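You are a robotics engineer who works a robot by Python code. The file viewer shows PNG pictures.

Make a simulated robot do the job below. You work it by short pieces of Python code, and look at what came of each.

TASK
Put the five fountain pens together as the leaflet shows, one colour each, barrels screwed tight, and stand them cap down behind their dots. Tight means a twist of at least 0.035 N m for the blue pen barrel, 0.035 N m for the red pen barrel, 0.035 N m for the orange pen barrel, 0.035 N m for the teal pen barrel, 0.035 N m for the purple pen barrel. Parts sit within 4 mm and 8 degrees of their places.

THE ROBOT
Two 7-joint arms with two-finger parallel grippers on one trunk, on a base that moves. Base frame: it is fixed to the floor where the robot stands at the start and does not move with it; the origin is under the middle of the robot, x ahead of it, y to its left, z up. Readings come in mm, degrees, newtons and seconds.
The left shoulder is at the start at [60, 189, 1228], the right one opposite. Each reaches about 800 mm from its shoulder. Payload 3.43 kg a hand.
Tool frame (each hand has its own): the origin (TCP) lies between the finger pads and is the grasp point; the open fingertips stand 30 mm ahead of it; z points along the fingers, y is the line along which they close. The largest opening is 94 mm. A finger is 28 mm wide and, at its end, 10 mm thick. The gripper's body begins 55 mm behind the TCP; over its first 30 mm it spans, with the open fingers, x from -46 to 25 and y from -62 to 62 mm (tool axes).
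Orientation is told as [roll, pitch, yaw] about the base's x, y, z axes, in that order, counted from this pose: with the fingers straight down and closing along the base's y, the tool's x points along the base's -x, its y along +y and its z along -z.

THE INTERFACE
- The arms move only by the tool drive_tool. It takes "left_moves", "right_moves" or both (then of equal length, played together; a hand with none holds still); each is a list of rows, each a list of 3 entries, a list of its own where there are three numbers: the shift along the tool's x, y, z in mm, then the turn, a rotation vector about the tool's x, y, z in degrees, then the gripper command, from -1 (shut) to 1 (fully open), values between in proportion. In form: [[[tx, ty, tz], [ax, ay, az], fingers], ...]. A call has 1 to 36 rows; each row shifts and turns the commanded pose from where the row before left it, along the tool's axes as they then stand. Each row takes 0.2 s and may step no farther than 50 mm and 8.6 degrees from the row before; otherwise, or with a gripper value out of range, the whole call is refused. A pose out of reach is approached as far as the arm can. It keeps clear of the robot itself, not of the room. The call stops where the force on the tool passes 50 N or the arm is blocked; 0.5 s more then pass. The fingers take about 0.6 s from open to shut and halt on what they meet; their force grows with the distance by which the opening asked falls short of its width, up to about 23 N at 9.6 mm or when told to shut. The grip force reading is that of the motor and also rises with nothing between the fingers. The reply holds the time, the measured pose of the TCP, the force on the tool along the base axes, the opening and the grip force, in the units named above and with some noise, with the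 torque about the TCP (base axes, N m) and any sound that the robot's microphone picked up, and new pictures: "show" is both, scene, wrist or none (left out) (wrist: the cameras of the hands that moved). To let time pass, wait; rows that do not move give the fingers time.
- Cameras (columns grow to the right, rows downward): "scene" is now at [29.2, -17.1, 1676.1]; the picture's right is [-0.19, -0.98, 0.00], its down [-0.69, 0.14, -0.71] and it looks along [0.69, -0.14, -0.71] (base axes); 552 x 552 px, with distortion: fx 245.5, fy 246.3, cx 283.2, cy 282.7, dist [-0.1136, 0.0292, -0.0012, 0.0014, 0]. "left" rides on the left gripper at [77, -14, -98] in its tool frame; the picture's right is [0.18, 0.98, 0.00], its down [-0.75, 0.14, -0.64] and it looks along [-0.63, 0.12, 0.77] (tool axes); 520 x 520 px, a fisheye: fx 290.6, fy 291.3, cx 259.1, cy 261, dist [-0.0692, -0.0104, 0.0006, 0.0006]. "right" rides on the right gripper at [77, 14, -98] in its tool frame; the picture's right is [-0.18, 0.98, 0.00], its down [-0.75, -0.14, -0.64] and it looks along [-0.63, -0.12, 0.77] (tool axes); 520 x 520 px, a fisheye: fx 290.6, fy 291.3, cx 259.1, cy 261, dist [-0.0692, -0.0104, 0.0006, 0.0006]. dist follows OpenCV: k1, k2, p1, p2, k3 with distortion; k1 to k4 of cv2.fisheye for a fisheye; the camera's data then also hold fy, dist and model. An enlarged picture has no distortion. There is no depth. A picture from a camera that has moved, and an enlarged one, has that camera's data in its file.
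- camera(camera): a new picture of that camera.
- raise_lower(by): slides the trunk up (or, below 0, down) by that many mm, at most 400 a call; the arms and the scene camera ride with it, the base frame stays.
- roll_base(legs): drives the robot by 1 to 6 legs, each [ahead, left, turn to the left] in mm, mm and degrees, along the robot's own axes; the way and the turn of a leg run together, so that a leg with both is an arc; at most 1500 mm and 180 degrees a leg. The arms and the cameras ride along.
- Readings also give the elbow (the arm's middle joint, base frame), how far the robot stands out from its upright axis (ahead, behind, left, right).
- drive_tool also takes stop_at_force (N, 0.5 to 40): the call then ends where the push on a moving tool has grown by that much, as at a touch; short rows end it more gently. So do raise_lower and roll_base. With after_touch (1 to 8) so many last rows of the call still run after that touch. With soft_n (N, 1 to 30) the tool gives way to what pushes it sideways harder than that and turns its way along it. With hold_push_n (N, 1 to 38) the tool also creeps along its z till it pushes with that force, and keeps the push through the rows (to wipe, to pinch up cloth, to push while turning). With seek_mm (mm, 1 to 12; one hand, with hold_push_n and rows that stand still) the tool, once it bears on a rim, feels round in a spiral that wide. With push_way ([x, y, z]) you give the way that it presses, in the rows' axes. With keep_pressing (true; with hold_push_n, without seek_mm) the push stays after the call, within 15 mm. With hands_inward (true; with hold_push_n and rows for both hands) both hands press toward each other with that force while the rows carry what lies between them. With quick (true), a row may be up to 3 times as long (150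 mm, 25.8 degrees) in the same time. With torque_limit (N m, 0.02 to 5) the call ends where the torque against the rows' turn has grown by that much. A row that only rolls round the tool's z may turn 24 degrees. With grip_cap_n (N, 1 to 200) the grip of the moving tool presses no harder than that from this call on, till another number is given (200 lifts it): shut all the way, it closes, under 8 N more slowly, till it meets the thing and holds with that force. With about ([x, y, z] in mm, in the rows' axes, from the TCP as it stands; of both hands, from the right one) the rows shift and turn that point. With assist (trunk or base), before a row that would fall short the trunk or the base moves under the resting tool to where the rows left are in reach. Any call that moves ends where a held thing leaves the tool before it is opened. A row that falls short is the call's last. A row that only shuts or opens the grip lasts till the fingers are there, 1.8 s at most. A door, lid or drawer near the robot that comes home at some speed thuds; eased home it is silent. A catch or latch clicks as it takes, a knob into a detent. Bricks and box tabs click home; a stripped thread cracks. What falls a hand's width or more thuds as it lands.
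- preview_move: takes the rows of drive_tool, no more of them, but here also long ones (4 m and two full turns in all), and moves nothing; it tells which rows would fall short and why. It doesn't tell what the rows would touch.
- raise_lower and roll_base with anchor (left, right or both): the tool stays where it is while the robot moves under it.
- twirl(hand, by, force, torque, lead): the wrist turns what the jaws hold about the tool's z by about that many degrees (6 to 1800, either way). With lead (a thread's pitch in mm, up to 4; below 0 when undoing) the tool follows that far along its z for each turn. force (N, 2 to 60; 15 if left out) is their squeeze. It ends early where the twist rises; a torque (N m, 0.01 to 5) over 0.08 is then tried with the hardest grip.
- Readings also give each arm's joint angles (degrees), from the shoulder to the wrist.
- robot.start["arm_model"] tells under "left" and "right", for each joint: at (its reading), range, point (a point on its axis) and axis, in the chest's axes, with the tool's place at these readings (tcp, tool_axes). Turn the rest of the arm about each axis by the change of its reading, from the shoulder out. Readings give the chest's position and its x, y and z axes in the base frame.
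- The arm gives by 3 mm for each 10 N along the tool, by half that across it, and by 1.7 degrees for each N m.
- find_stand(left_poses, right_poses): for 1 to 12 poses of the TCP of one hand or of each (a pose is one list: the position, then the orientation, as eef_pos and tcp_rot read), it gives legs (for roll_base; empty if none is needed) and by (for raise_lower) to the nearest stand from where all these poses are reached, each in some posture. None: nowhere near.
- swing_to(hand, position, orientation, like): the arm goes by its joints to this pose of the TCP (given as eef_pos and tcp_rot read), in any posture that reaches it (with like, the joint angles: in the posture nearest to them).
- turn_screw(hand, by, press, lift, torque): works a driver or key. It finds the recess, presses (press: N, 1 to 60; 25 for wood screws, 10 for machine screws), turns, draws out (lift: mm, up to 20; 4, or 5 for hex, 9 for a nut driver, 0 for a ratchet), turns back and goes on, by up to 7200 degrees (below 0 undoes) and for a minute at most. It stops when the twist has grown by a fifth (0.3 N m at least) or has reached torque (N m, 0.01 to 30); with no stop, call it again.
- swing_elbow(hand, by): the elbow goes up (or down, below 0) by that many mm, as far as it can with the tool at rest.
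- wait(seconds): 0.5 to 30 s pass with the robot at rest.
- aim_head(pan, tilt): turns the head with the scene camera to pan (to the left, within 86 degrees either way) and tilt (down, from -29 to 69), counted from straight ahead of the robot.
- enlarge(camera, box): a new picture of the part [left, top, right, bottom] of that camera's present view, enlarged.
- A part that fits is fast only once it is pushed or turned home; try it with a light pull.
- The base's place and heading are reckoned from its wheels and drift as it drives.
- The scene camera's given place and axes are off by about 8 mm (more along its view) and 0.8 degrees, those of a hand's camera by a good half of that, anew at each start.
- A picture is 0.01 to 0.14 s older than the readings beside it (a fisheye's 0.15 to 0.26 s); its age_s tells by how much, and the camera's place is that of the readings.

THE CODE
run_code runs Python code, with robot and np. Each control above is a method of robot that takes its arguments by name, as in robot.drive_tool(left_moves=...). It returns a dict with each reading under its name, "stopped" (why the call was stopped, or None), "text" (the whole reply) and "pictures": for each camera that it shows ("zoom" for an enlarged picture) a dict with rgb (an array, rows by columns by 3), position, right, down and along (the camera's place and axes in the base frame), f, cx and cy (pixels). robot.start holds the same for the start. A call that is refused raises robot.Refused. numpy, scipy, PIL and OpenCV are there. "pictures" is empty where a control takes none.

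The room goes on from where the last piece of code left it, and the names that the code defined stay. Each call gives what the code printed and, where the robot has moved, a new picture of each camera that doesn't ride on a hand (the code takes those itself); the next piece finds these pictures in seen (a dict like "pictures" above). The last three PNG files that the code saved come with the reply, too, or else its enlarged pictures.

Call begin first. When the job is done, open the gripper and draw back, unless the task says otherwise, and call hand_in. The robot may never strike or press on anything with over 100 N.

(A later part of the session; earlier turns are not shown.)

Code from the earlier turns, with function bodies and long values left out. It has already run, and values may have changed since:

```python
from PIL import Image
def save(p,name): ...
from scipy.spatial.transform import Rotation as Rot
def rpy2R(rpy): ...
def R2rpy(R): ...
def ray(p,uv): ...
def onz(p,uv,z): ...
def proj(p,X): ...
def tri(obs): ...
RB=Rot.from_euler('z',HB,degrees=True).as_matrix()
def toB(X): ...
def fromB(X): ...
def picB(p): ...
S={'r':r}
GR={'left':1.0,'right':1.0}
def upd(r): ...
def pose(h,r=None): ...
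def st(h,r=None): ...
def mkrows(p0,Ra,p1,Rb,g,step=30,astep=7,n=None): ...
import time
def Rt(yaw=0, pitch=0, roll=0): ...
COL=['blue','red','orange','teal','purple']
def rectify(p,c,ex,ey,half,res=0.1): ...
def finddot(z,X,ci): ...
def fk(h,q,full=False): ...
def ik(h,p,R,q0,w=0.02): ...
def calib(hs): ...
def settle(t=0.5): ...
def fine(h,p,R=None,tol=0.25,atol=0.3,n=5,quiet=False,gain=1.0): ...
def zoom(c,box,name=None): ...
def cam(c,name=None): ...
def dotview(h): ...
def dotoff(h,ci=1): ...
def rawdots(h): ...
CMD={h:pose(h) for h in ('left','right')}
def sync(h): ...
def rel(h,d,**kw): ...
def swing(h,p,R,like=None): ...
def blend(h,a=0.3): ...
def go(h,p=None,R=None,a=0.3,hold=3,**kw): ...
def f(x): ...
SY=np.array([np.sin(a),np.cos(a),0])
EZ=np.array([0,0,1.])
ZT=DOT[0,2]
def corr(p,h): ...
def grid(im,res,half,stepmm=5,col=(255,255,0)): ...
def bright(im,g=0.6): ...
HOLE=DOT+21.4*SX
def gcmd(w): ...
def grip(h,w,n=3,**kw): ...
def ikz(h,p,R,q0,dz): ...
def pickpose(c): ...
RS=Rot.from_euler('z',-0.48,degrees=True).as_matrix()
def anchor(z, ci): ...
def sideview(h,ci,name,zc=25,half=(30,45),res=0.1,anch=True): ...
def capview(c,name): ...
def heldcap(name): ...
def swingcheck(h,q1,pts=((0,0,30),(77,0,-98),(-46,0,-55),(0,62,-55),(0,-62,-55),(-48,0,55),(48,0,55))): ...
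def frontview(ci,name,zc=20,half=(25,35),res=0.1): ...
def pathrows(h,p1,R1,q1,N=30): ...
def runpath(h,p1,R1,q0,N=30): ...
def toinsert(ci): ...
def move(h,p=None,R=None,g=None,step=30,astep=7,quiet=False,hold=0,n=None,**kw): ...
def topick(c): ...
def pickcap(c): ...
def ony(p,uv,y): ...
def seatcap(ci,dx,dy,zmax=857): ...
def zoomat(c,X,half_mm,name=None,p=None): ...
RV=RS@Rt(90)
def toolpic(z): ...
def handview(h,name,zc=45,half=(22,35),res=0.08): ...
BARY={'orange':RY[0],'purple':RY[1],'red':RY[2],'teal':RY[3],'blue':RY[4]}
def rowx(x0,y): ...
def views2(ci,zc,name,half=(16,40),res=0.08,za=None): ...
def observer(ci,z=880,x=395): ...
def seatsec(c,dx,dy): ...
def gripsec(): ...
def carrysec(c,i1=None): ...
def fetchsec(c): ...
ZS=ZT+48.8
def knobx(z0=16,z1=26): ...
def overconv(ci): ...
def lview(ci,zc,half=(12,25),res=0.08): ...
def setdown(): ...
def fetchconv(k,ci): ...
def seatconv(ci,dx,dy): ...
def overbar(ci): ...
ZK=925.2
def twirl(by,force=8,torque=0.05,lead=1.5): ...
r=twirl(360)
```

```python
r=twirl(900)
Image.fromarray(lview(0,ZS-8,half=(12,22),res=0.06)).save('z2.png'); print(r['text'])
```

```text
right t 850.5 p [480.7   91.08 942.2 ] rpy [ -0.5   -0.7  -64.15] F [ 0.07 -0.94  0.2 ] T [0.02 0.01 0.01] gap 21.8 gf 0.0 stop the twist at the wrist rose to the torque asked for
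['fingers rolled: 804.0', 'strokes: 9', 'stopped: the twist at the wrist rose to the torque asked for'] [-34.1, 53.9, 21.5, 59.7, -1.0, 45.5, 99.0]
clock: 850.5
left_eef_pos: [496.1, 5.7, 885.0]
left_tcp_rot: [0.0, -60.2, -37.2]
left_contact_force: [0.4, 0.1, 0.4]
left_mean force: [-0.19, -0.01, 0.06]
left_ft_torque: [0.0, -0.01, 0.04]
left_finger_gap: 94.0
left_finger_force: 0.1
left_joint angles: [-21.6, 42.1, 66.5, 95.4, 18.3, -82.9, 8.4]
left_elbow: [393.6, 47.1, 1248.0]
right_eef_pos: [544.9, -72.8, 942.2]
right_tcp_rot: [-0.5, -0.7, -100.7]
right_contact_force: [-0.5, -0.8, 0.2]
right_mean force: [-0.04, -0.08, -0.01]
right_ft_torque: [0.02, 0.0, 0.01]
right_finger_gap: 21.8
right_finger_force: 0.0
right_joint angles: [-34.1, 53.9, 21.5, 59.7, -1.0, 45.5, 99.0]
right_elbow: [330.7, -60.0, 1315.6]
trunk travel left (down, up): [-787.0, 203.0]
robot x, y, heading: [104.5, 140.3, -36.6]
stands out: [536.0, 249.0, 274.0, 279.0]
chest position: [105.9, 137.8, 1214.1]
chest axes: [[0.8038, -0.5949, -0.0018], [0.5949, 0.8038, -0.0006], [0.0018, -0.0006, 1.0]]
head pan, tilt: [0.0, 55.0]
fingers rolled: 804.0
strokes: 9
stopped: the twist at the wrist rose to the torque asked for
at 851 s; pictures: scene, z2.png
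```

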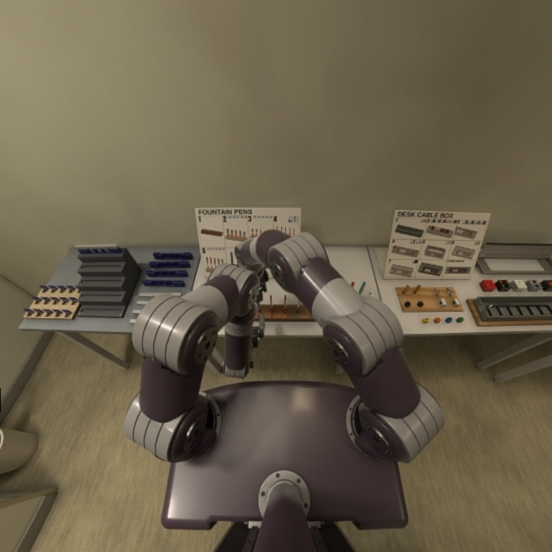

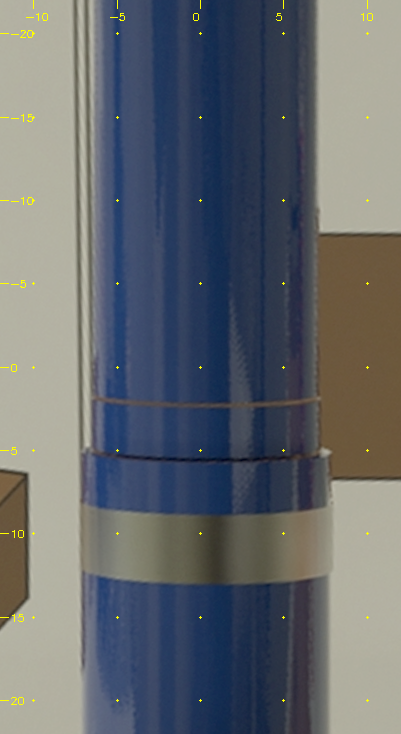

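```python
def mtorque(n=24):
    T=[];F=[]
    for i in range(n):
        r=upd(robot.wait(seconds=0.5)); T.append(r['right_ft_torque']); F.append(r['right_contact_force'])
    T=np.array(T); return T.mean(0)@RB, T[:,2].std()/np.sqrt(n), np.mean(F,0)@RB
def roll(a,**kw):
    r=upd(robot.drive_tool(right_moves=[[[0,0,0],[0,0,a],GR['right']],[[0,0,0],[0,0,0],GR['right']]],**kw))
    CMD['right']=(CMD['right'][0],CMD['right'][1]@Rot.from_euler('z',a,degrees=True).as_matrix()); return r
t0=time.time(); b=mtorque(40); print('bias',np.round(b[0],4).tolist(),round(b[1],4),b[2],time.time()-t0)
grip('right',0,n=7,grip_cap_n=8)
m=mtorque(); print('gripped',round(m[0][2]-b[0][2],4),round(m[1],4),m[2])
tot=0
for k in range(8):
    r=roll(2); tot+=2; m=mtorque(); tz=m[0][2]-b[0][2]
    print(tot,round(tz,4),round(m[1],4),m[2],R2rpy(pose('right')[1])[2].round(1),[l for l in r['text'].split('\n') if 'heard' in l])
    if tz>0.045: break
```

```text
bias [0.001, 0.0113, 0.0033] 0.0032 [-0.15 -0.08 -0.02] 17.247300386428833
right t 873.1 p [480.9   90.98 942.2 ] rpy [ -0.5   -1.   -64.15] F [0.44 0.58 0.6 ] T [ 0.06 -0.04  0.05] gap 12.5 gf 7.3 stop None
gripped -0.0049 0.0045 [0.23 0.22 0.05]
2 0.0084 0.0053 [ 0.17 -0.07 -0.09] -66.1 []
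4 0.0051 0.0034 [0.01 0.01 0.07] -68.2 []
6 -0.0012 0.0031 [0.49 0.2  0.02] -70.2 []
8 0.0017 0.0039 [ 0.3  -0.41  0.08] -72.1 []
10 0.0088 0.0038 [0.22 0.3  0.04] -74.0 []
12 0.0051 0.0039 [0.22 0.3  0.07] -76.2 []
14 0.0101 0.004 [0.03 0.4  0.04] -78.4 []
16 0.0105 0.0042 [-0.07 -0.32  2.49] -80.4 []
at 987 s; pictures: scene
```

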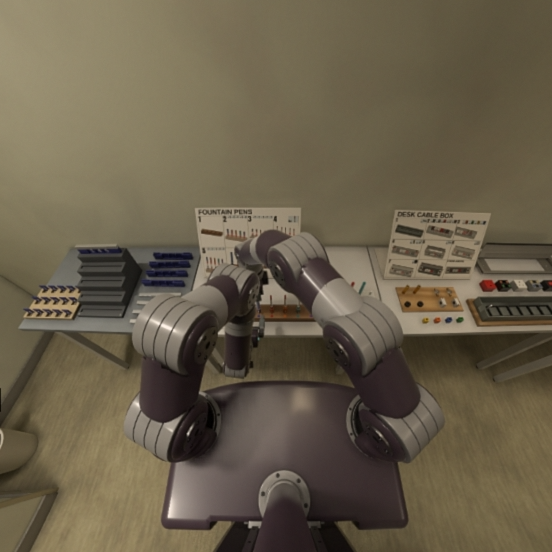

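```python
ia=lview(0,ZT+22,half=(12,26),res=0.06)
out=[]
for k in range(10):
    r=upd(robot.drive_tool(right_moves=[[[0,0,0],[0,0,2.0],GR['right']]]))
    CMD['right']=(CMD['right'][0],CMD['right'][1]@Rot.from_euler('z',2,degrees=True).as_matrix())
    out.append(r['right_ft_torque'][2]); print(r['clock'],r['right_ft_torque'],r['right_contact_force'],r['right_finger_gap'],r['right_finger_force'],[l for l in r['text'].split('\n') if 'heard' in l])
    if len(out)>2 and np.mean(out[-3:])>0.06: break
m=mtorque(12); print(m[0][2],m[1],m[2])
ib=lview(0,ZT+22,half=(12,26),res=0.06)
Image.fromarray(np.hstack([ia,ib])).save('z2.png')
```

```text
987.5 [0.04, -0.08, -0.04] [-0.4, 0.5, 1.8] 12.5 6.9 []
987.9 [0.02, -0.06, 0.02] [0.0, 0.9, -1.3] 12.5 6.9 []
988.4 [0.06, -0.07, 0.03] [-0.3, 0.8, 0.1] 12.5 6.7 []
988.9 [-0.02, 0.01, 0.02] [0.1, 0.2, -1.0] 12.5 7.3 []
989.3 [0.04, 0.0, 0.01] [-0.1, -0.5, -0.3] 12.5 7.0 []
989.7 [-0.06, 0.04, 0.02] [0.4, -0.1, -0.2] 12.5 7.1 []
990.1 [0.11, 0.03, 0.01] [0.2, 0.2, 0.1] 12.5 7.2 []
990.6 [0.09, -0.03, -0.02] [-0.3, 1.1, 0.6] 12.5 6.8 []
991.1 [-0.04, 0.06, 0.03] [-0.5, -0.1, -0.8] 12.5 6.8 []
991.5 [0.06, 0.02, 0.01] [-1.0, 0.2, 0.0] 12.5 7.0 []
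0.014166666666666666 0.005198602020059139 [-0.31  0.49 -0.08]
at 998 s; pictures: scene, z2.png
```

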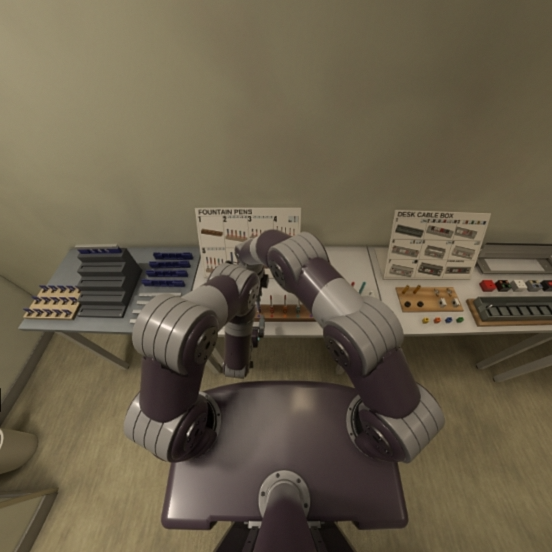

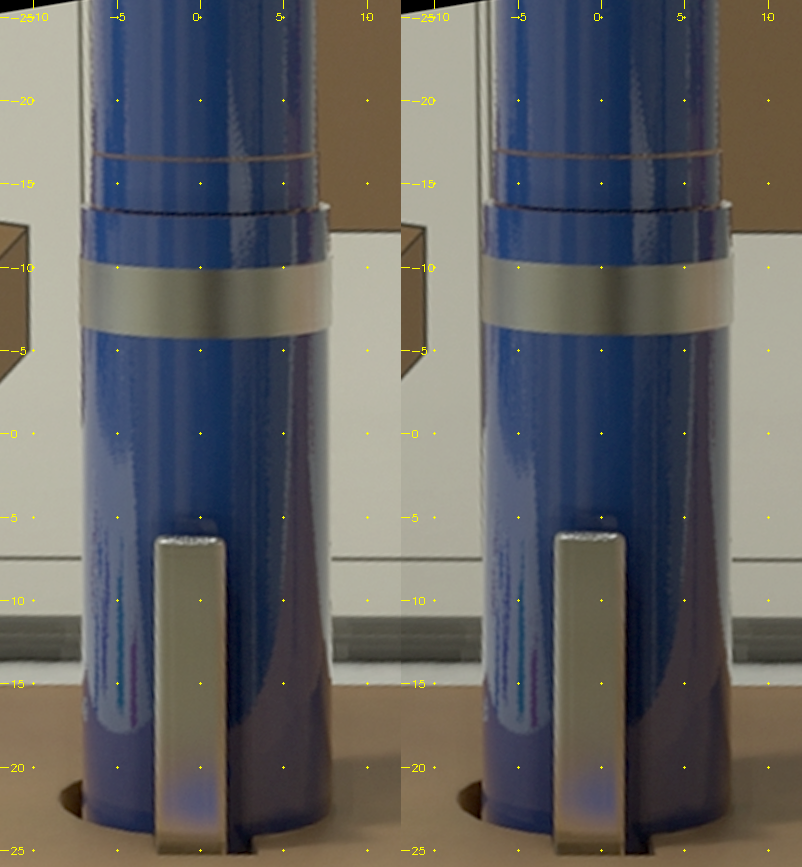

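```python
grip('right',0,n=5,grip_cap_n=15)
def zseam(ci):
    c=HOLE[ci]+[0,0,39]; z=zoomat('left',c,8); im,G=rectify(z,c,-SY,-EZ,(9,6),0.03); return bright(im,0.7)
ims=[zseam(0)]
tot=0
for k in range(10):
    r=roll(4); tot+=4; m=mtorque(8); tz=m[0][2]
    print(tot,round(tz,4),round(m[1],4),m[2],S['r']['right_finger_force'],[l for l in r['text'].split('\n') if 'heard' in l])
    if tz>0.045: break
ims.append(zseam(0)); Image.fromarray(np.vstack(ims)).save('z2.png'); print(S['r']['right_joint angles'])
```

```text
right t 998.6 p [480.76  91.   942.3 ] rpy [  -0.1    -0.9  -100.35] F [-0.86  0.48  0.3 ] T [0.06 0.01 0.01] gap 12.3 gf 13.3 stop None
4 0.0125 0.0063 [-0.04  0.79 -0.35] 13.4 []
8 0.0138 0.0064 [0.07 0.56 0.26] 13.6 []
12 0.0062 0.0058 [-0.04  0.86 -0.09] 13.6 []
16 0.0338 0.0056 [-0.53  0.38  0.45] 13.4 []
20 0.0062 0.0068 [-0.02 -0.29 -0.14] 13.7 []
24 0.015 0.0081 [0.06 0.59 0.06] 13.4 []
28 0.0288 0.0096 [-0.17 -0.21 -0.01] 13.5 []
32 0.0175 0.0084 [-0.92 -0.2   0.19] 13.7 []
36 0.0138 0.0116 [-0.32 -0.55  0.1 ] 14.3 []
40 0.0112 0.0093 [ 0.28  1.2  -0.05] 13.8 []
[-33.3, 60.4, 12.3, 65.8, 0.9, 41.7, 172.4]
at 1045 s; pictures: scene, z2.png
```

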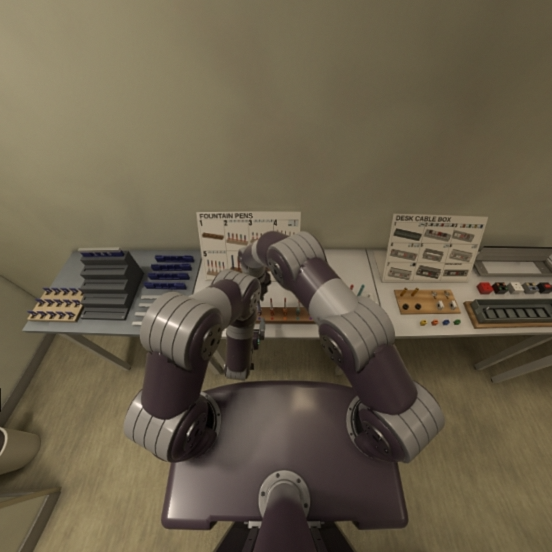

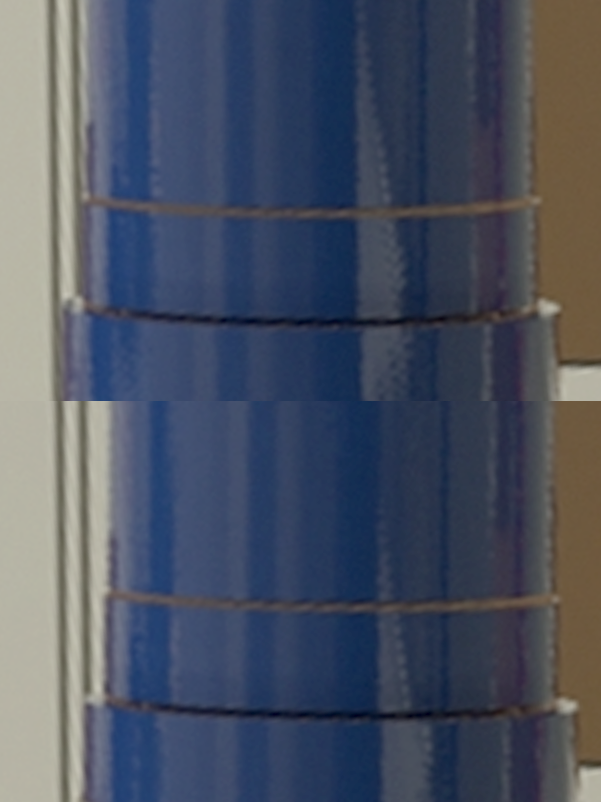

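```python
def setyaw(yaw,p=None):
    # roll the right hand to a bench yaw by the way that keeps joint 7 in range
    q7=S['r']['right_joint angles'][6]; cur=R2rpy(CMD['right'][1])[2]
    d=(cur-yaw+180)%360-180
    cands=[x for x in (d-360,d,d+360) if abs(q7+x)<168]; d=min(cands,key=abs)
    n=int(np.ceil(abs(d)/20))
    if n>0:
        upd(robot.drive_tool(right_moves=[[[0,0,0],[0,0,d/n],GR['right']]]*n))
        CMD['right']=(CMD['right'][0],CMD['right'][1]@Rot.from_euler('z',d,degrees=True).as_matrix())
    go('right',p,RS@Rt(yaw),a=0.3); print(S['r']['right_joint angles'])
grip('right',24,n=4); sync('right')
setyaw(0)
setyaw(170)
def penview(ci,name=None,res=0.05):
    a=lview(ci,ZT+36,half=(10,9),res=res); b=lview(ci,ZT+117,half=(10,11),res=res); return np.vstack([b,a])
cam('left','l.png'); pv0=penview(0); Image.fromarray(pv0).save('z2.png')
```

```text
right t 1045.9 p [481.29  89.77 941.9 ] rpy [  -0.6    -0.3  -139.75] F [ 0.31 -1.26  0.1 ] T [0.   0.03 0.01] gap 23.4 gf 0.0 stop None
right t 1048.6 p [481.09  90.88 941.2 ] rpy [-1.   -0.5  -1.25] F [-1.18  0.75  0.6 ] T [ 0.02  0.02 -0.04] gap 23.4 gf 0.0 stop None
[-34.2, 59.8, 13.5, 65.4, -1.8, 41.4, 36.8]
right t 1051.7 p [481.71  93.07 940.5 ] rpy [  0.9    0.7  168.95] F [ 1.22 -0.47  0.2 ] T [ 0.01 -0.    0.02] gap 23.4 gf 0.1 stop None
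[-34.3, 59.5, 14.0, 64.9, -1.7, 41.5, -133.4]
at 1052 s; pictures: scene, l.png, z2.png
```

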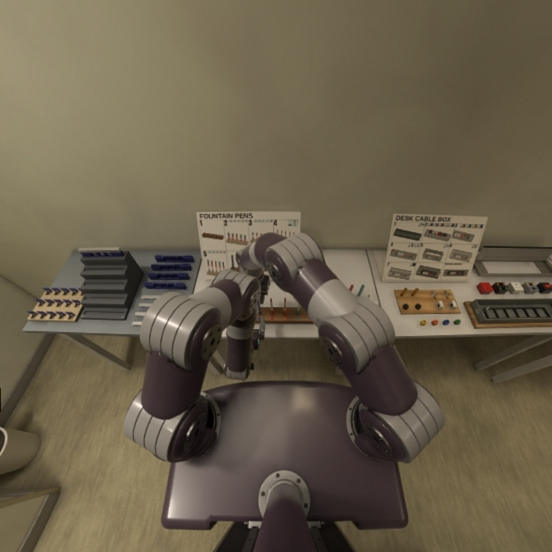

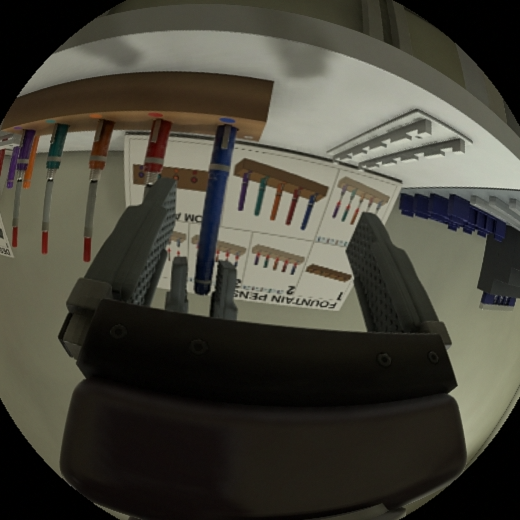

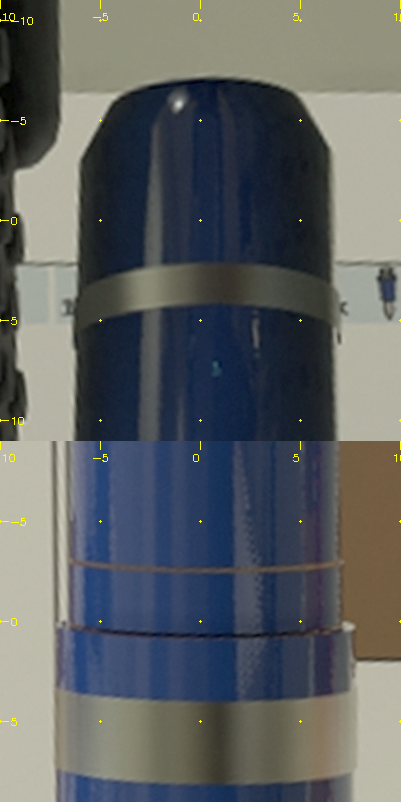

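```python
P0=np.array([HOLE[0][0],HOLE[0][1],941.0])
for k in range(2): blend('right',0.6); go('right',P0,RS@Rt(170),a=0)
grip('right',0,n=7,grip_cap_n=16)
tot=0; log=[]
for k in range(18):
    r=roll(10); tot+=10; m=mtorque(10); tz=m[0][2]; log.append(tz)
    print(tot,round(tz,4),round(m[1],4),m[2],S['r']['right_finger_force'],[l for l in r['text'].split('\n') if 'heard' in l])
    if tz>0.05 or (len(log)>1 and np.mean(log[-2:])>0.045): break
pv1=penview(0); Image.fromarray(np.hstack([pv0,pv1])).save('z2.png'); print(S['r']['right_joint angles'])
```

```text
right t 1052.6 p [478.76  92.01 941.4 ] rpy [  0.5    0.2  169.35] F [-0.5  0.5  0.3] T [ 0.02 -0.01  0.01] gap 23.4 gf 0.0 stop None
right t 1053.5 p [481.48  91.53 939.8 ] rpy [  0.     0.1  169.45] F [ 0.16  0.62 -0.4 ] T [0.01 0.01 0.01] gap 23.4 gf 0.1 stop None
right t 1055.5 p [481.48  91.53 939.8 ] rpy [  0.1    0.   169.45] F [ 0.24 -0.32 -0.3 ] T [-0.05 -0.01  0.02] gap 12.9 gf 15.5 stop None
10 0.017 0.0066 [ 0.13 -0.44  0.09] 15.6 []
20 0.007 0.0049 [ 0.38 -0.46  0.36] 14.6 []
30 0.016 0.0059 [-0.3  -0.51 -0.02] 14.4 []
40 0.01 0.0076 [-0.29 -0.55  0.26] 14.0 []
50 0.011 0.0083 [ 0.09 -0.66  0.12] 14.2 []
60 0.015 0.0045 [ 0.03 -0.2  -0.19] 14.3 []
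70 0.009 0.0059 [ 0.27 -0.18 -0.11] 14.5 []
80 0.017 0.004 [-0.42 -0.11  0.21] 15.1 []
90 0.018 0.0061 [ 0.    0.79 -0.15] 14.1 []
100 0.0 0.0076 [-0.38  0.18 -0.02] 15.0 []
110 0.017 0.0058 [-0.25  0.37 -0.09] 15.0 []
120 0.026 0.0075 [-0.31 -0.1  -0.2 ] 14.4 []
130 0.019 0.0054 [-0.22  0.95  0.29] 14.7 []
140 0.006 0.0084 [ 0.09  0.04 -0.07] 14.6 []
150 0.011 0.005 [-0.25 -0.33  0.26] 14.8 []
160 0.006 0.0057 [-0.19  0.73 -0.2 ] 14.3 []
170 0.01 0.006 [-0.13  0.13 -0.07] 14.8 []
180 0.014 0.0032 [-0.38  0.39  0.24] 14.9 []
[-33.9, 58.7, 15.4, 64.4, -0.1, 41.3, 44.2]
at 1159 s; pictures: scene, z2.png
```

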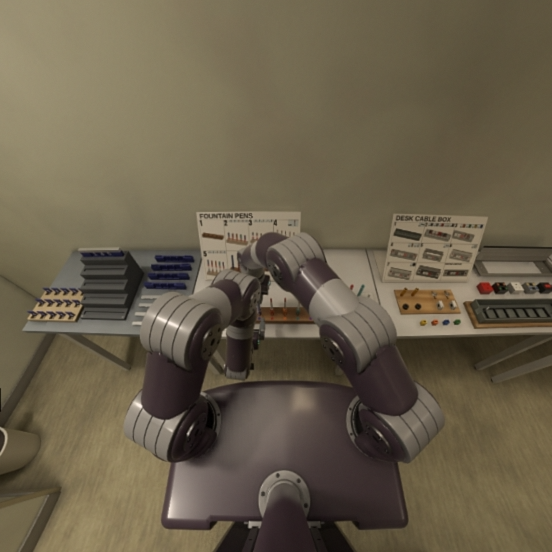

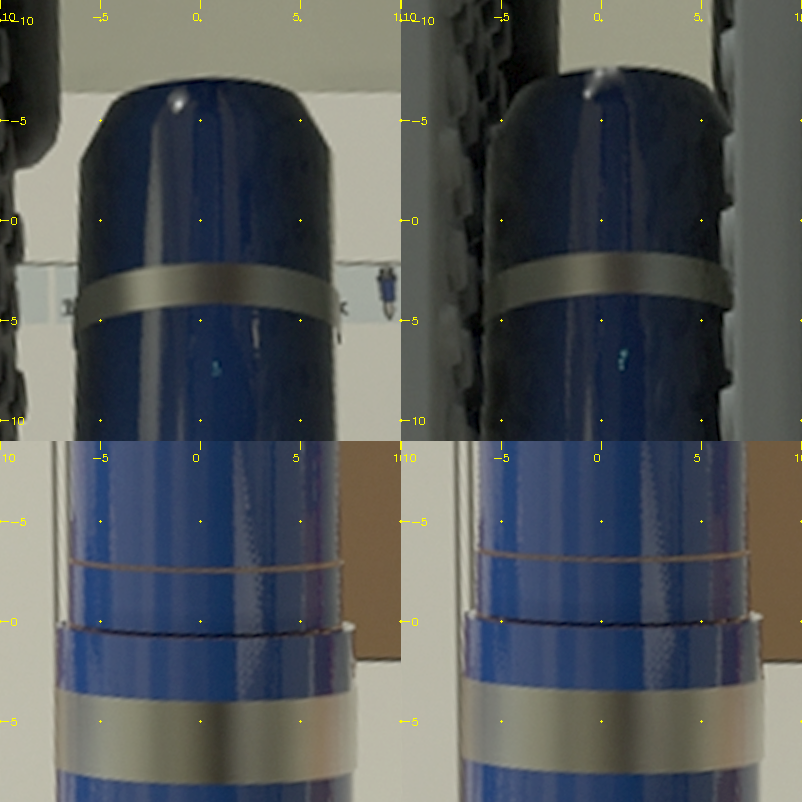

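```python
def tturn(limit,a=2.0,n=12):
    y0=R2rpy(pose('right')[1])[2]
    r=upd(robot.drive_tool(right_moves=[[[0,0,0],[0,0,a],GR['right']]]*n,torque_limit=limit))
    y1=R2rpy(pose('right')[1])[2]; d=(y0-y1+180)%360-180
    CMD['right']=(CMD['right'][0],CMD['right'][1]@Rot.from_euler('z',d,degrees=True).as_matrix())
    print('limit',limit,'step',a,'turned',round(d,1),'Tz',r['right_ft_torque'][2],'gf',r['right_finger_force'],'|',r['stopped'],[l for l in r['text'].split('\n') if 'heard' in l]); return r,d
for lim in (0.04,0.04,0.06): tturn(lim)
print(S['r']['right_joint angles'])
grip('right',24,n=4)
for lim in (0.04,0.04): tturn(lim,n=8)
print(S['r']['right_joint angles'])
```

```text
limit 0.04 step 2.0 turned 24.1 Tz 0.01 gf 14.3 | None []
limit 0.04 step 2.0 turned 24.3 Tz 0.04 gf 14.6 | None []
limit 0.06 step 2.0 turned 23.9 Tz 0.02 gf 14.5 | None []
[-33.8, 59.0, 15.5, 63.6, 0.2, 42.0, 116.2]
right t 1170.9 p [479.66  91.8  942.  ] rpy [  0.2   -0.   -82.55] F [-1.58 -0.55 -0.1 ] T [ 0.    0.   -0.01] gap 23.6 gf 0.0 stop None
limit 0.04 step 2.0 turned 15.9 Tz 0.03 gf 0.1 | None []
limit 0.04 step 2.0 turned 15.9 Tz 0.0 gf 0.0 | None []
[-33.7, 58.9, 15.6, 63.4, 0.1, 42.3, 148.2]
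at 1175 s; pictures: scene
```

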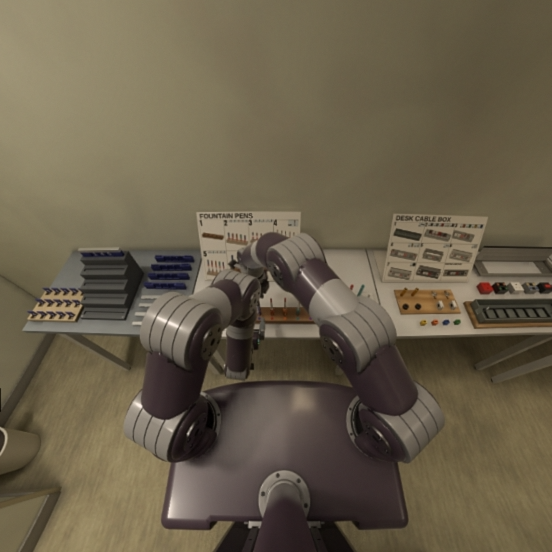

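```python
setyaw(170,P0)
print('open controls')
tturn(0.02,2,8); tturn(0.04,10,4); tturn(0.04,20,3)
setyaw(170,P0)
grip('right',0,n=7,grip_cap_n=16)
print('gripped')
tturn(0.02,2,12); tturn(0.03,5,8); tturn(0.04,10,6); tturn(0.04,20,4)
print(S['r']['right_joint angles'])
```

```text
right t 1179.1 p [480.32  91.42 943.  ] rpy [  0.1   -0.2  169.95] F [0.1 0.2 0.3] T [ 0.02 -0.01 -0.03] gap 23.6 gf 0.1 stop None
[-33.7, 57.9, 17.4, 62.6, 0.2, 42.1, -136.3]
open controls
limit 0.02 step 2 turned 16.1 Tz -0.01 gf 0.0 | None []
limit 0.04 step 10 turned 40.2 Tz 0.05 gf 0.0 | None []
limit 0.04 step 20 turned 60.0 Tz 0.0 gf 0.1 | None []
right t 1185.9 p [481.42  91.61 939.8 ] rpy [  0.1   -0.1  170.05] F [ 1.34 -0.13  0.  ] T [-0.02 -0.01  0.01] gap 23.6 gf 0.1 stop None
[-33.8, 58.1, 18.2, 61.4, 0.0, 42.5, -136.2]
right t 1188.1 p [481.18  92.43 941.6 ] rpy [  0.    -0.1  170.05] F [ 0.28 -0.54  0.2 ] T [0.02 0.   0.01] gap 12.5 gf 13.3 stop None
gripped
limit 0.02 step 2 turned 2.2 Tz 0.04 gf 14.1 | stopped in row 3 (right hand): the torque grew by the amount asked; the commanded pose is now the measured one []
limit 0.03 step 5 turned 4.7 Tz 0.03 gf 14.3 | stopped in row 3 (right hand): the torque grew by the amount asked; the commanded pose is now the measured one []
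limit 0.04 step 10 turned 5.8 Tz 0.01 gf 14.0 | stopped in row 2 (right hand): the torque grew by the amount asked; the commanded pose is now the measured one []
limit 0.04 step 20 turned 10.1 Tz 0.0 gf 12.2 | stopped in row 2 (right hand): the torque grew by the amount asked; the commanded pose is now the measured one []
[-33.8, 58.0, 18.4, 61.1, 0.0, 42.7, -113.5]
at 1192 s; pictures: scene
```

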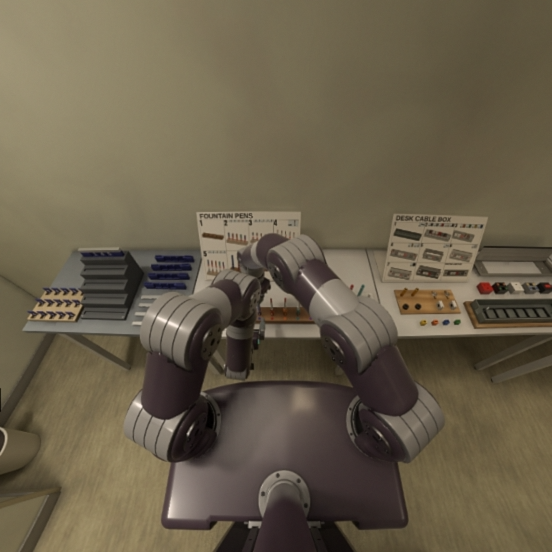

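```python
def tstep(limit,a=10.0,n=1):
    y0=R2rpy(pose('right')[1])[2]
    r=upd(robot.drive_tool(right_moves=[[[0,0,0],[0,0,a],GR['right']]]*n+[[[0,0,0],[0,0,0],GR['right']]]*2,torque_limit=limit))
    y1=R2rpy(pose('right')[1])[2]; d=(y0-y1+180)%360-180
    CMD['right']=(CMD['right'][0],CMD['right'][1]@Rot.from_euler('z',d,degrees=True).as_matrix())
    print('limit',limit,'step',a,'x',n,'turned',round(d,1),'gf',r['right_finger_force'],'|',(r['stopped'] or 'no stop')[:70],[l for l in r['text'].split('\n') if 'heard' in l]); return r,d
for lim in (0.04,0.05,0.06,0.07,0.08,0.1):
    settle(1.0); r,d=tstep(lim)
    if not r['stopped']: break
```

```text
limit 0.04 step 10.0 x 1 turned 10.1 gf 12.1 | no stop []
at 1193 s; pictures: scene
```

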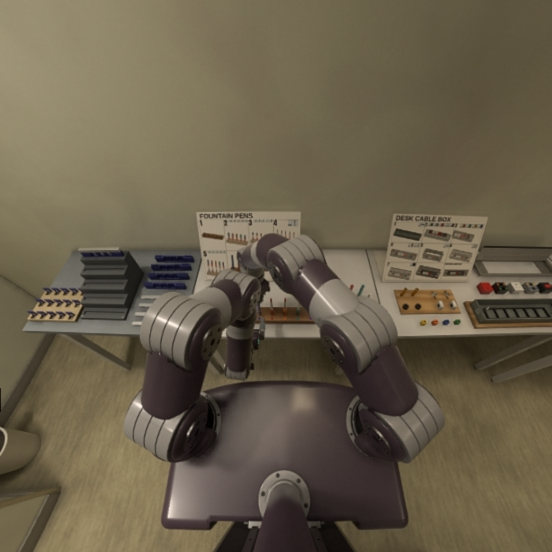

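```python
for a,n in ((2,8),(5,5),(10,3)):
    for lim in (0.025,0.035,0.045,0.055,0.07):
        if S['r']['right_joint angles'][6]>135: break
        settle(1.0); r,d=tstep(lim,a,n)
        if not r['stopped']: break
print(S['r']['right_joint angles'])
```

```text
limit 0.025 step 2 x 8 turned 11.6 gf 12.0 | stopped in row 8 (right hand): the torque grew by the amount asked; th []
limit 0.035 step 2 x 8 turned 16.0 gf 12.7 | no stop []
limit 0.025 step 5 x 5 turned 23.3 gf 13.2 | stopped in row 7 (right hand): the torque grew by the amount asked; th []
limit 0.035 step 5 x 5 turned 5.0 gf 13.8 | stopped in row 3 (right hand): the torque grew by the amount asked; th []
limit 0.045 step 5 x 5 turned 5.9 gf 13.2 | stopped in row 3 (right hand): the torque grew by the amount asked; th []
limit 0.055 step 5 x 5 turned 8.1 gf 13.7 | stopped in row 3 (right hand): the torque grew by the amount asked; th []
limit 0.07 step 5 x 5 turned 10.9 gf 13.3 | stopped in row 4 (right hand): the torque grew by the amount asked; th []
limit 0.025 step 10 x 3 turned 5.1 gf 13.5 | stopped in row 2 (right hand): the torque grew by the amount asked; th []
limit 0.035 step 10 x 3 turned 8.2 gf 13.8 | stopped in row 3 (right hand): the torque grew by the amount asked; th []
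limit 0.045 step 10 x 3 turned 10.5 gf 13.9 | stopped in row 3 (right hand): the torque grew by the amount asked; th []
limit 0.055 step 10 x 3 turned 10.9 gf 14.5 | stopped in row 3 (right hand): the torque grew by the amount asked; th []
limit 0.07 step 10 x 3 turned 13.1 gf 14.2 | stopped in row 3 (right hand): the torque grew by the amount asked; th []
[-33.2, 59.2, 17.8, 59.1, 1.3, 45.5, 23.9]
at 1222 s; pictures: scene
```

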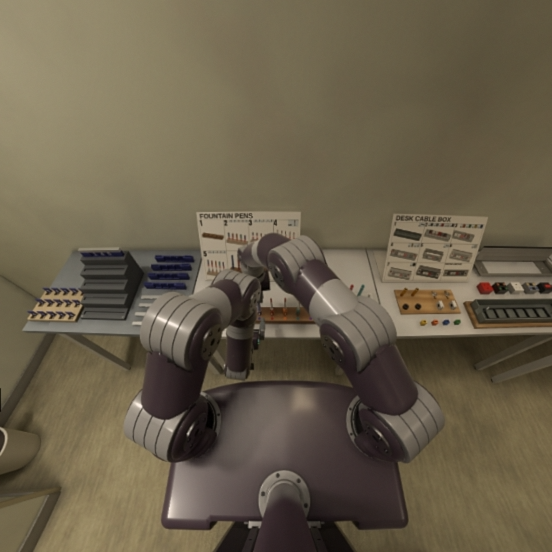

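```python
def pulltest(ci,name='z3.png'):
    sync('right')
    ia=lview(ci,ZT+30,half=(12,25))
    rel('right',[0,0,3],hold=3,step=1.5); ib=lview(ci,ZT+30,half=(12,25))
    go('right',CMD['right'][0]+[0,0,-5],step=1.5,stop_at_force=2.5,a=0)
    grip('right',26,n=5,grip_cap_n=200)
    go('right',CMD['right'][0]+[0,0,40],step=10,a=0.5,quiet=True)
    ic=lview(ci,ZT+30,half=(12,25))
    Image.fromarray(np.hstack([ia,ib,ic])).save(name)
    setyaw(90); blend('right',0.6); go('right',None,RV,a=0.5)
pulltest(0)
```

```text
right t 1222.9 p [481.9   90.97 944.4 ] rpy [0.1  2.   8.45] F [0.32 0.74 0.5 ] T [ 0.12  0.01 -0.01] gap 12.7 gf 14.7 stop None
right t 1224.3 p [482.86  91.69 940.5 ] rpy [0.3  2.1  8.45] F [-0.53  1.22  1.3 ] T [ 0.15 -0.01  0.01] gap 12.7 gf 13.8 stop stopped in row 4 (right hand): the force on the tool changed
right t 1225.7 p [482.8   91.77 940.5 ] rpy [0.2  2.1  8.45] F [-0.35  0.98 -0.1 ] T [0.01 0.01 0.  ] gap 26.0 gf 0.0 stop None
right t 1229.5 p [481.48  91.03 979.1 ] rpy [ 0.1   0.3  89.55] F [ 0.53  1.14 -0.6 ] T [-0.01  0.02  0.03] gap 26.0 gf 0.0 stop None
[-33.8, 52.4, 18.7, 62.9, -0.3, 46.1, -55.4]
right t 1230.4 p [481.79  90.77 981.6 ] rpy [-0.3  -0.1  89.55] F [-0.89 -1.16  0.7 ] T [0.   0.01 0.01] gap 26.0 gf 0.0 stop None
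at 1230 s; pictures: scene, z3.png
```

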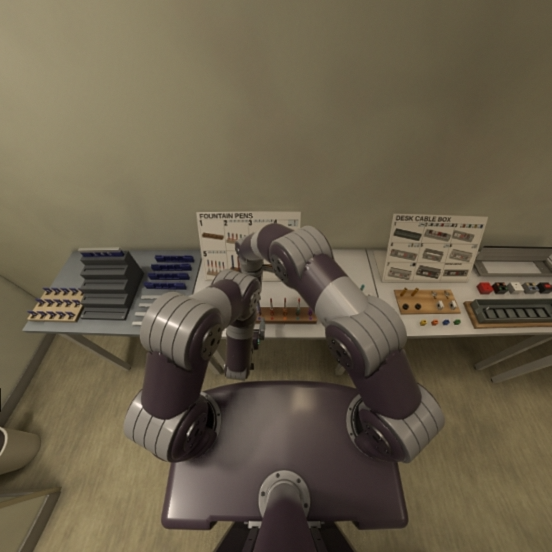

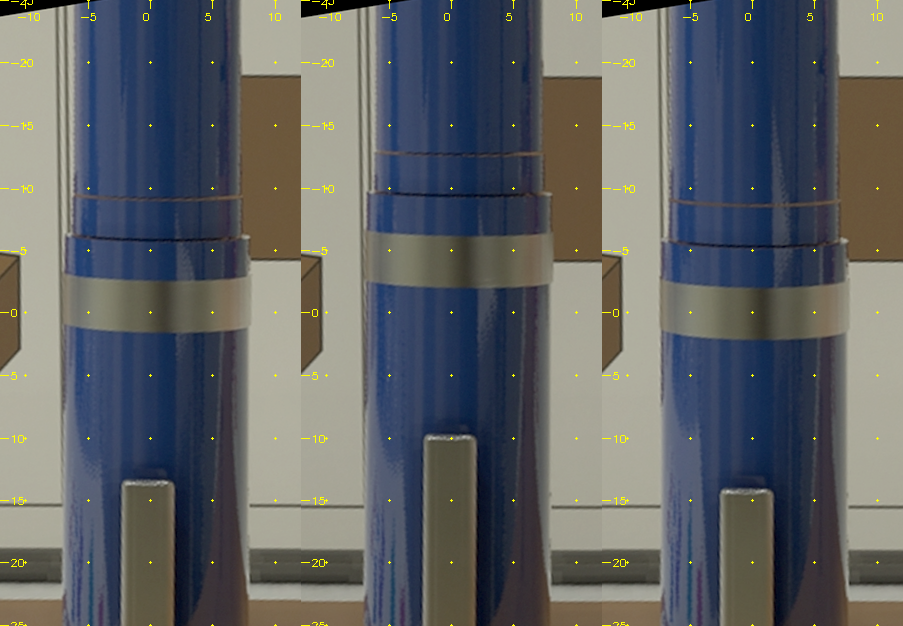

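```python
def fetchbar(c):
    ci=COL.index(c); y=BARY[c]; x=rowx(573.3,y)
    p=CMD['right'][0]; go('right',[p[0],p[1],990],RV,quiet=True)
    go('right',[520,y,990],RV,quiet=True,a=0.4)
    go('right',[x,y,960],RV,quiet=True,a=0.4); go('right',[x,y,925],RV,quiet=True,a=0.4,step=15); go('right',[x,y,906],RV,step=8,quiet=True)
    r=go('right',[x,y,875],RV,step=4,stop_at_force=3,a=0); assert not r['stopped']
    handview('right','z1.png',zc=30,half=(15,30),res=0.1)
    r=grip('right',0,n=4,grip_cap_n=200); assert 11.5<r['right_finger_gap']<13.5
    r=go('right',CMD['right'][0]+[0,0,70],step=4,stop_at_force=5,a=0,quiet=True); assert not r['stopped']
    go('right',CMD['right'][0]+[0,0,25],step=10,a=0.2,quiet=True)
    overbar(ci)
def overbar(ci):
    p=CMD['right'][0]
    go('right',[510,p[1],985],RV,quiet=True)
    go('right',[510,p[1],1025],RV,quiet=True)
    go('right',[508,HOLE[ci][1],1025],RV,a=0.4,quiet=True)
    observer(ci,z=915)
    go('right',[HOLE[ci][0],HOLE[ci][1],1025],RV,a=0.3,quiet=True,step=12)
    go('right',[HOLE[ci][0],HOLE[ci][1],ZK+90+3.5],RV,step=6,a=0); print(S['r']['right_joint angles'])
    views2(ci,ZK-10,'z2.png',half=(12,30),res=0.07)
fetchbar('red')
```

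```text
right t 1241.5 p [ 574.17 -276.31  875.9 ] rpy [-0.2   0.3  89.45] F [0.34 0.38 0.8 ] T [ 0.03 -0.   -0.04] gap 26.0 gf 0.1 stop None
right t 1242.7 p [ 573.44 -276.85  875.2 ] rpy [-0.1  -0.1  89.55] F [0.11 1.2  1.3 ] T [ 0.04  0.   -0.02] gap 12.1 gf 22.8 stop None
right t 1257.9 p [ 481.12   41.97 1018.6 ] rpy [-0.1   0.   89.55] F [ 0.36 -0.48 -0.1 ] T [-0.01 -0.03  0.01] gap 12.0 gf 22.8 stop None
[-28.9, 37.4, 25.2, 68.8, -0.1, 48.4, -60.5]
at 1258 s; pictures: scene, z1.png, z2.png
```

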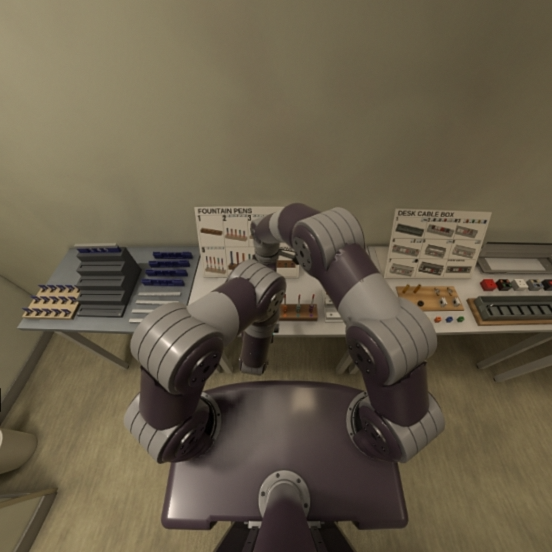

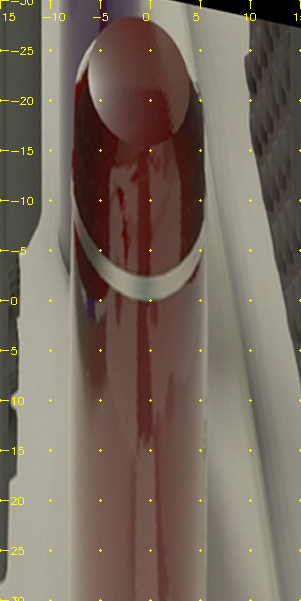

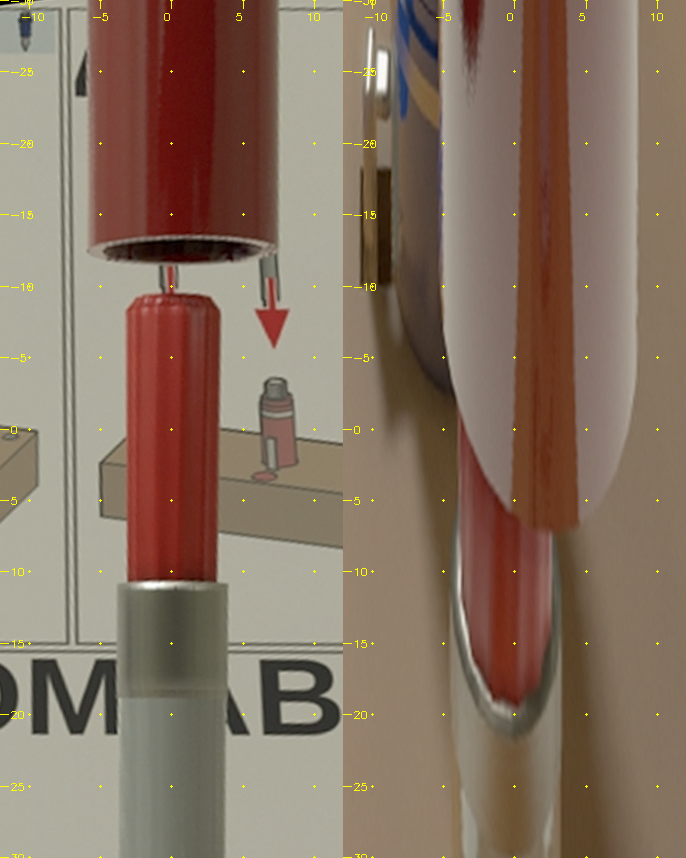

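```python
rel('right',[-2.1,0.8,0],hold=3)
views2(1,ZK-10,'z2.png',half=(12,30),res=0.07);
```

```text
right t 1258.8 p [ 480.52   41.78 1019.3 ] rpy [-0.1   0.   89.55] F [ 0.22 -0.46  0.3 ] T [ 0.03 -0.    0.02] gap 12.0 gf 23.3 stop None
at 1259 s; pictures: scene, z2.png
```

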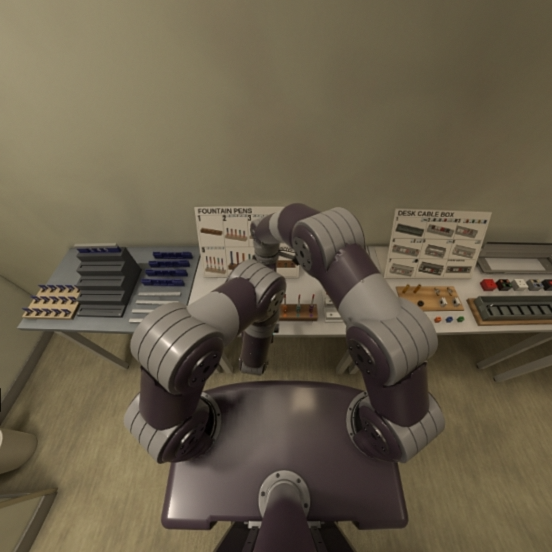

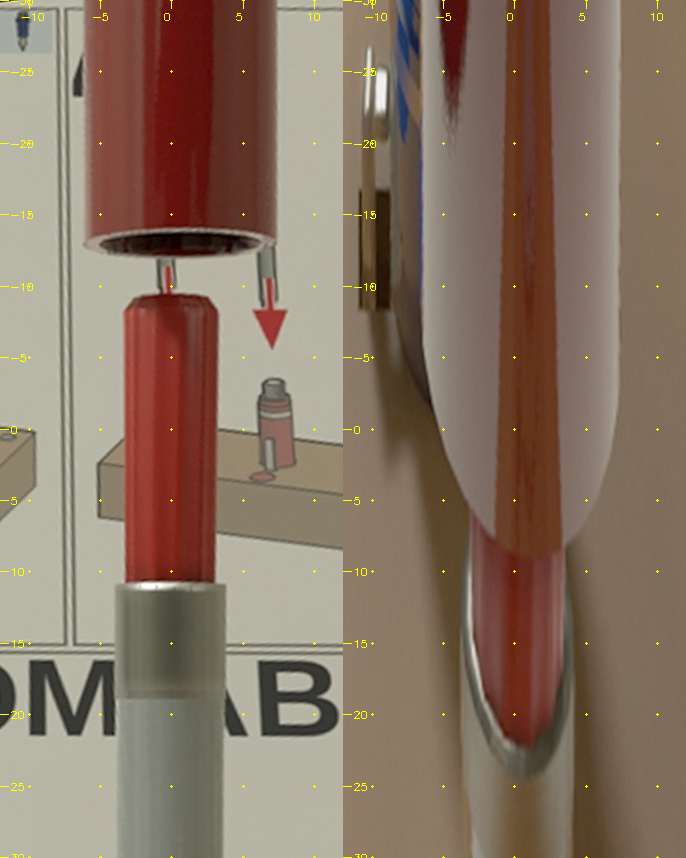

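```python
def slidebar(ci,dx,dy):
    rel('right',[dx,dy,0],hold=1,quiet=True)
    p=CMD['right'][0]
    r=go('right',[p[0],p[1],953.5],step=4,stop_at_force=2.5,a=0)
    observer(ci,z=885)
    views2(ci,ZS,'z2.png',half=(12,25),res=0.06)
slidebar(1,-0.2,0.5)
```

```text
right t 1263.6 p [478.97  43.37 955.  ] rpy [-0.1   0.   89.55] F [ 0.32  0.24 -0.6 ] T [-0.   -0.01  0.04] gap 12.0 gf 22.8 stop None
at 1265 s; pictures: scene, z2.png
```

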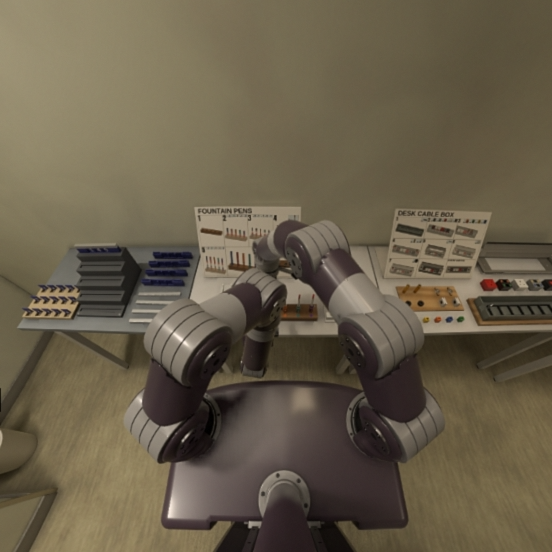

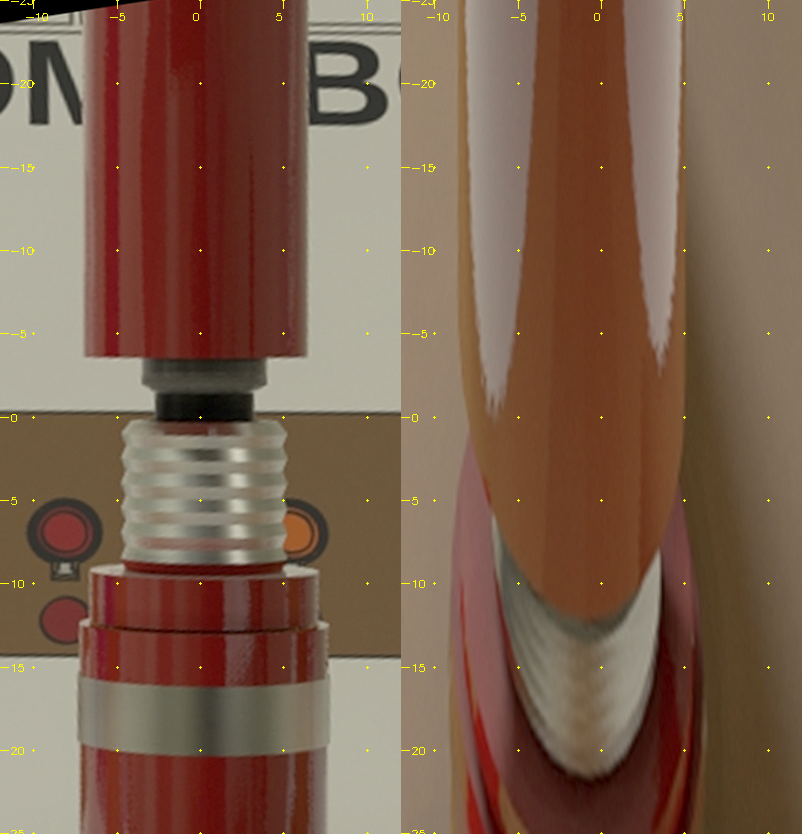

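```python
def startbar(ci,dx,dy):
    rel('right',[dx,dy,0],hold=2,quiet=True)
    r=go('right',CMD['right'][0]+[0,0,-15],step=1.5,stop_at_force=2.5,a=0)
    ia=lview(ci,ZS-8,half=(12,16),res=0.06)
    if pose('right')[0][2]>947.5:
        print('NOT ON THREAD'); views2(ci,ZS,'z2.png',half=(12,25),res=0.06); return False
    twirl(360)
    ib=lview(ci,ZS-8,half=(12,16),res=0.06)
    Image.fromarray(np.hstack([ia,ib])).save('z2.png'); return True
startbar(1,0.2,-0.4)
```

```text
right t 1267.0 p [479.98  42.   950.9 ] rpy [-0.1   0.   89.55] F [-0.02 -0.64  0.8 ] T [-0.02 -0.    0.04] gap 12.0 gf 22.8 stop stopped in row 5 (right hand): the force on the tool changed
NOT ON THREAD
at 1267 s; pictures: scene, z2.png
```

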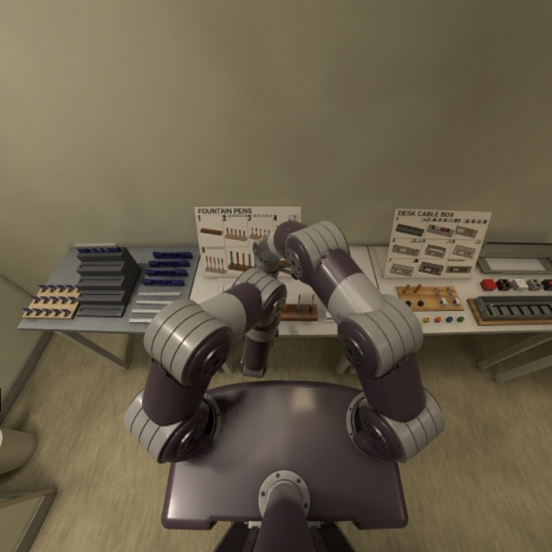

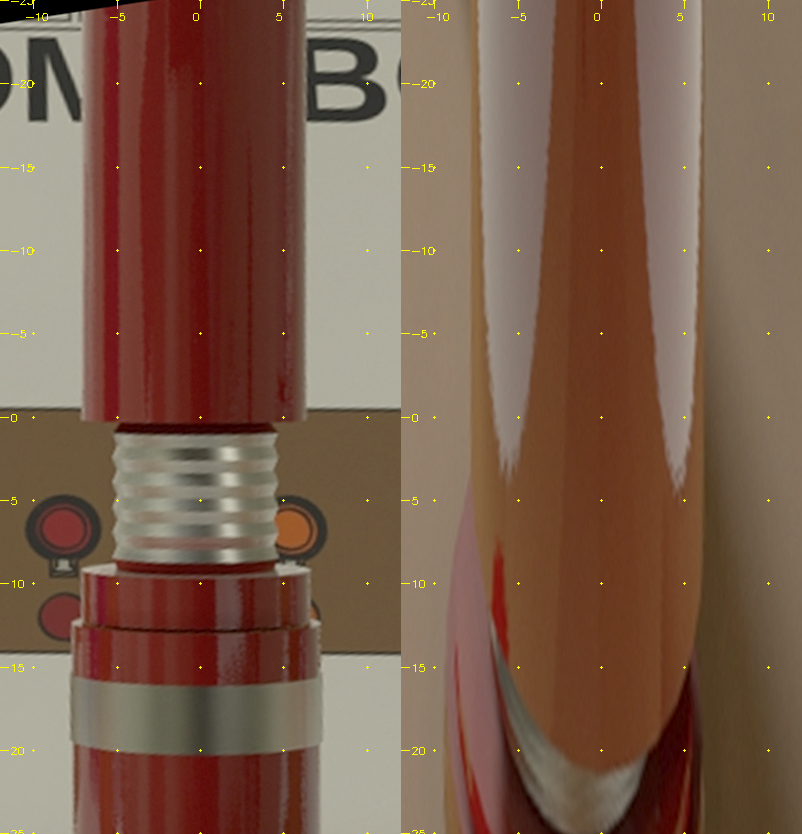

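```python
rel('right',[0,0,1.2],hold=1,quiet=True)
startbar(1,-0.8,0)
```

```text
right t 1269.7 p [479.26  41.96 946.7 ] rpy [-0.2  -0.   89.55] F [ 0.62 -0.16 -0.7 ] T [ 0.02 -0.02 -0.04] gap 12.0 gf 23.0 stop stopped in row 6 (right hand): the force on the tool changed
right t 1293.0 p [478.84  42.53 944.8 ] rpy [-0.   -0.1  89.25] F [ 0.4  0.8 -0.9] T [ 0.03 -0.   -0.01] gap 21.5 gf 0.1 stop None
['fingers rolled: 360.0', 'strokes: 3'] [-29.1, 46.6, 26.2, 67.4, -0.1, 39.5, -60.0]
at 1293 s; pictures: scene, z2.png
```

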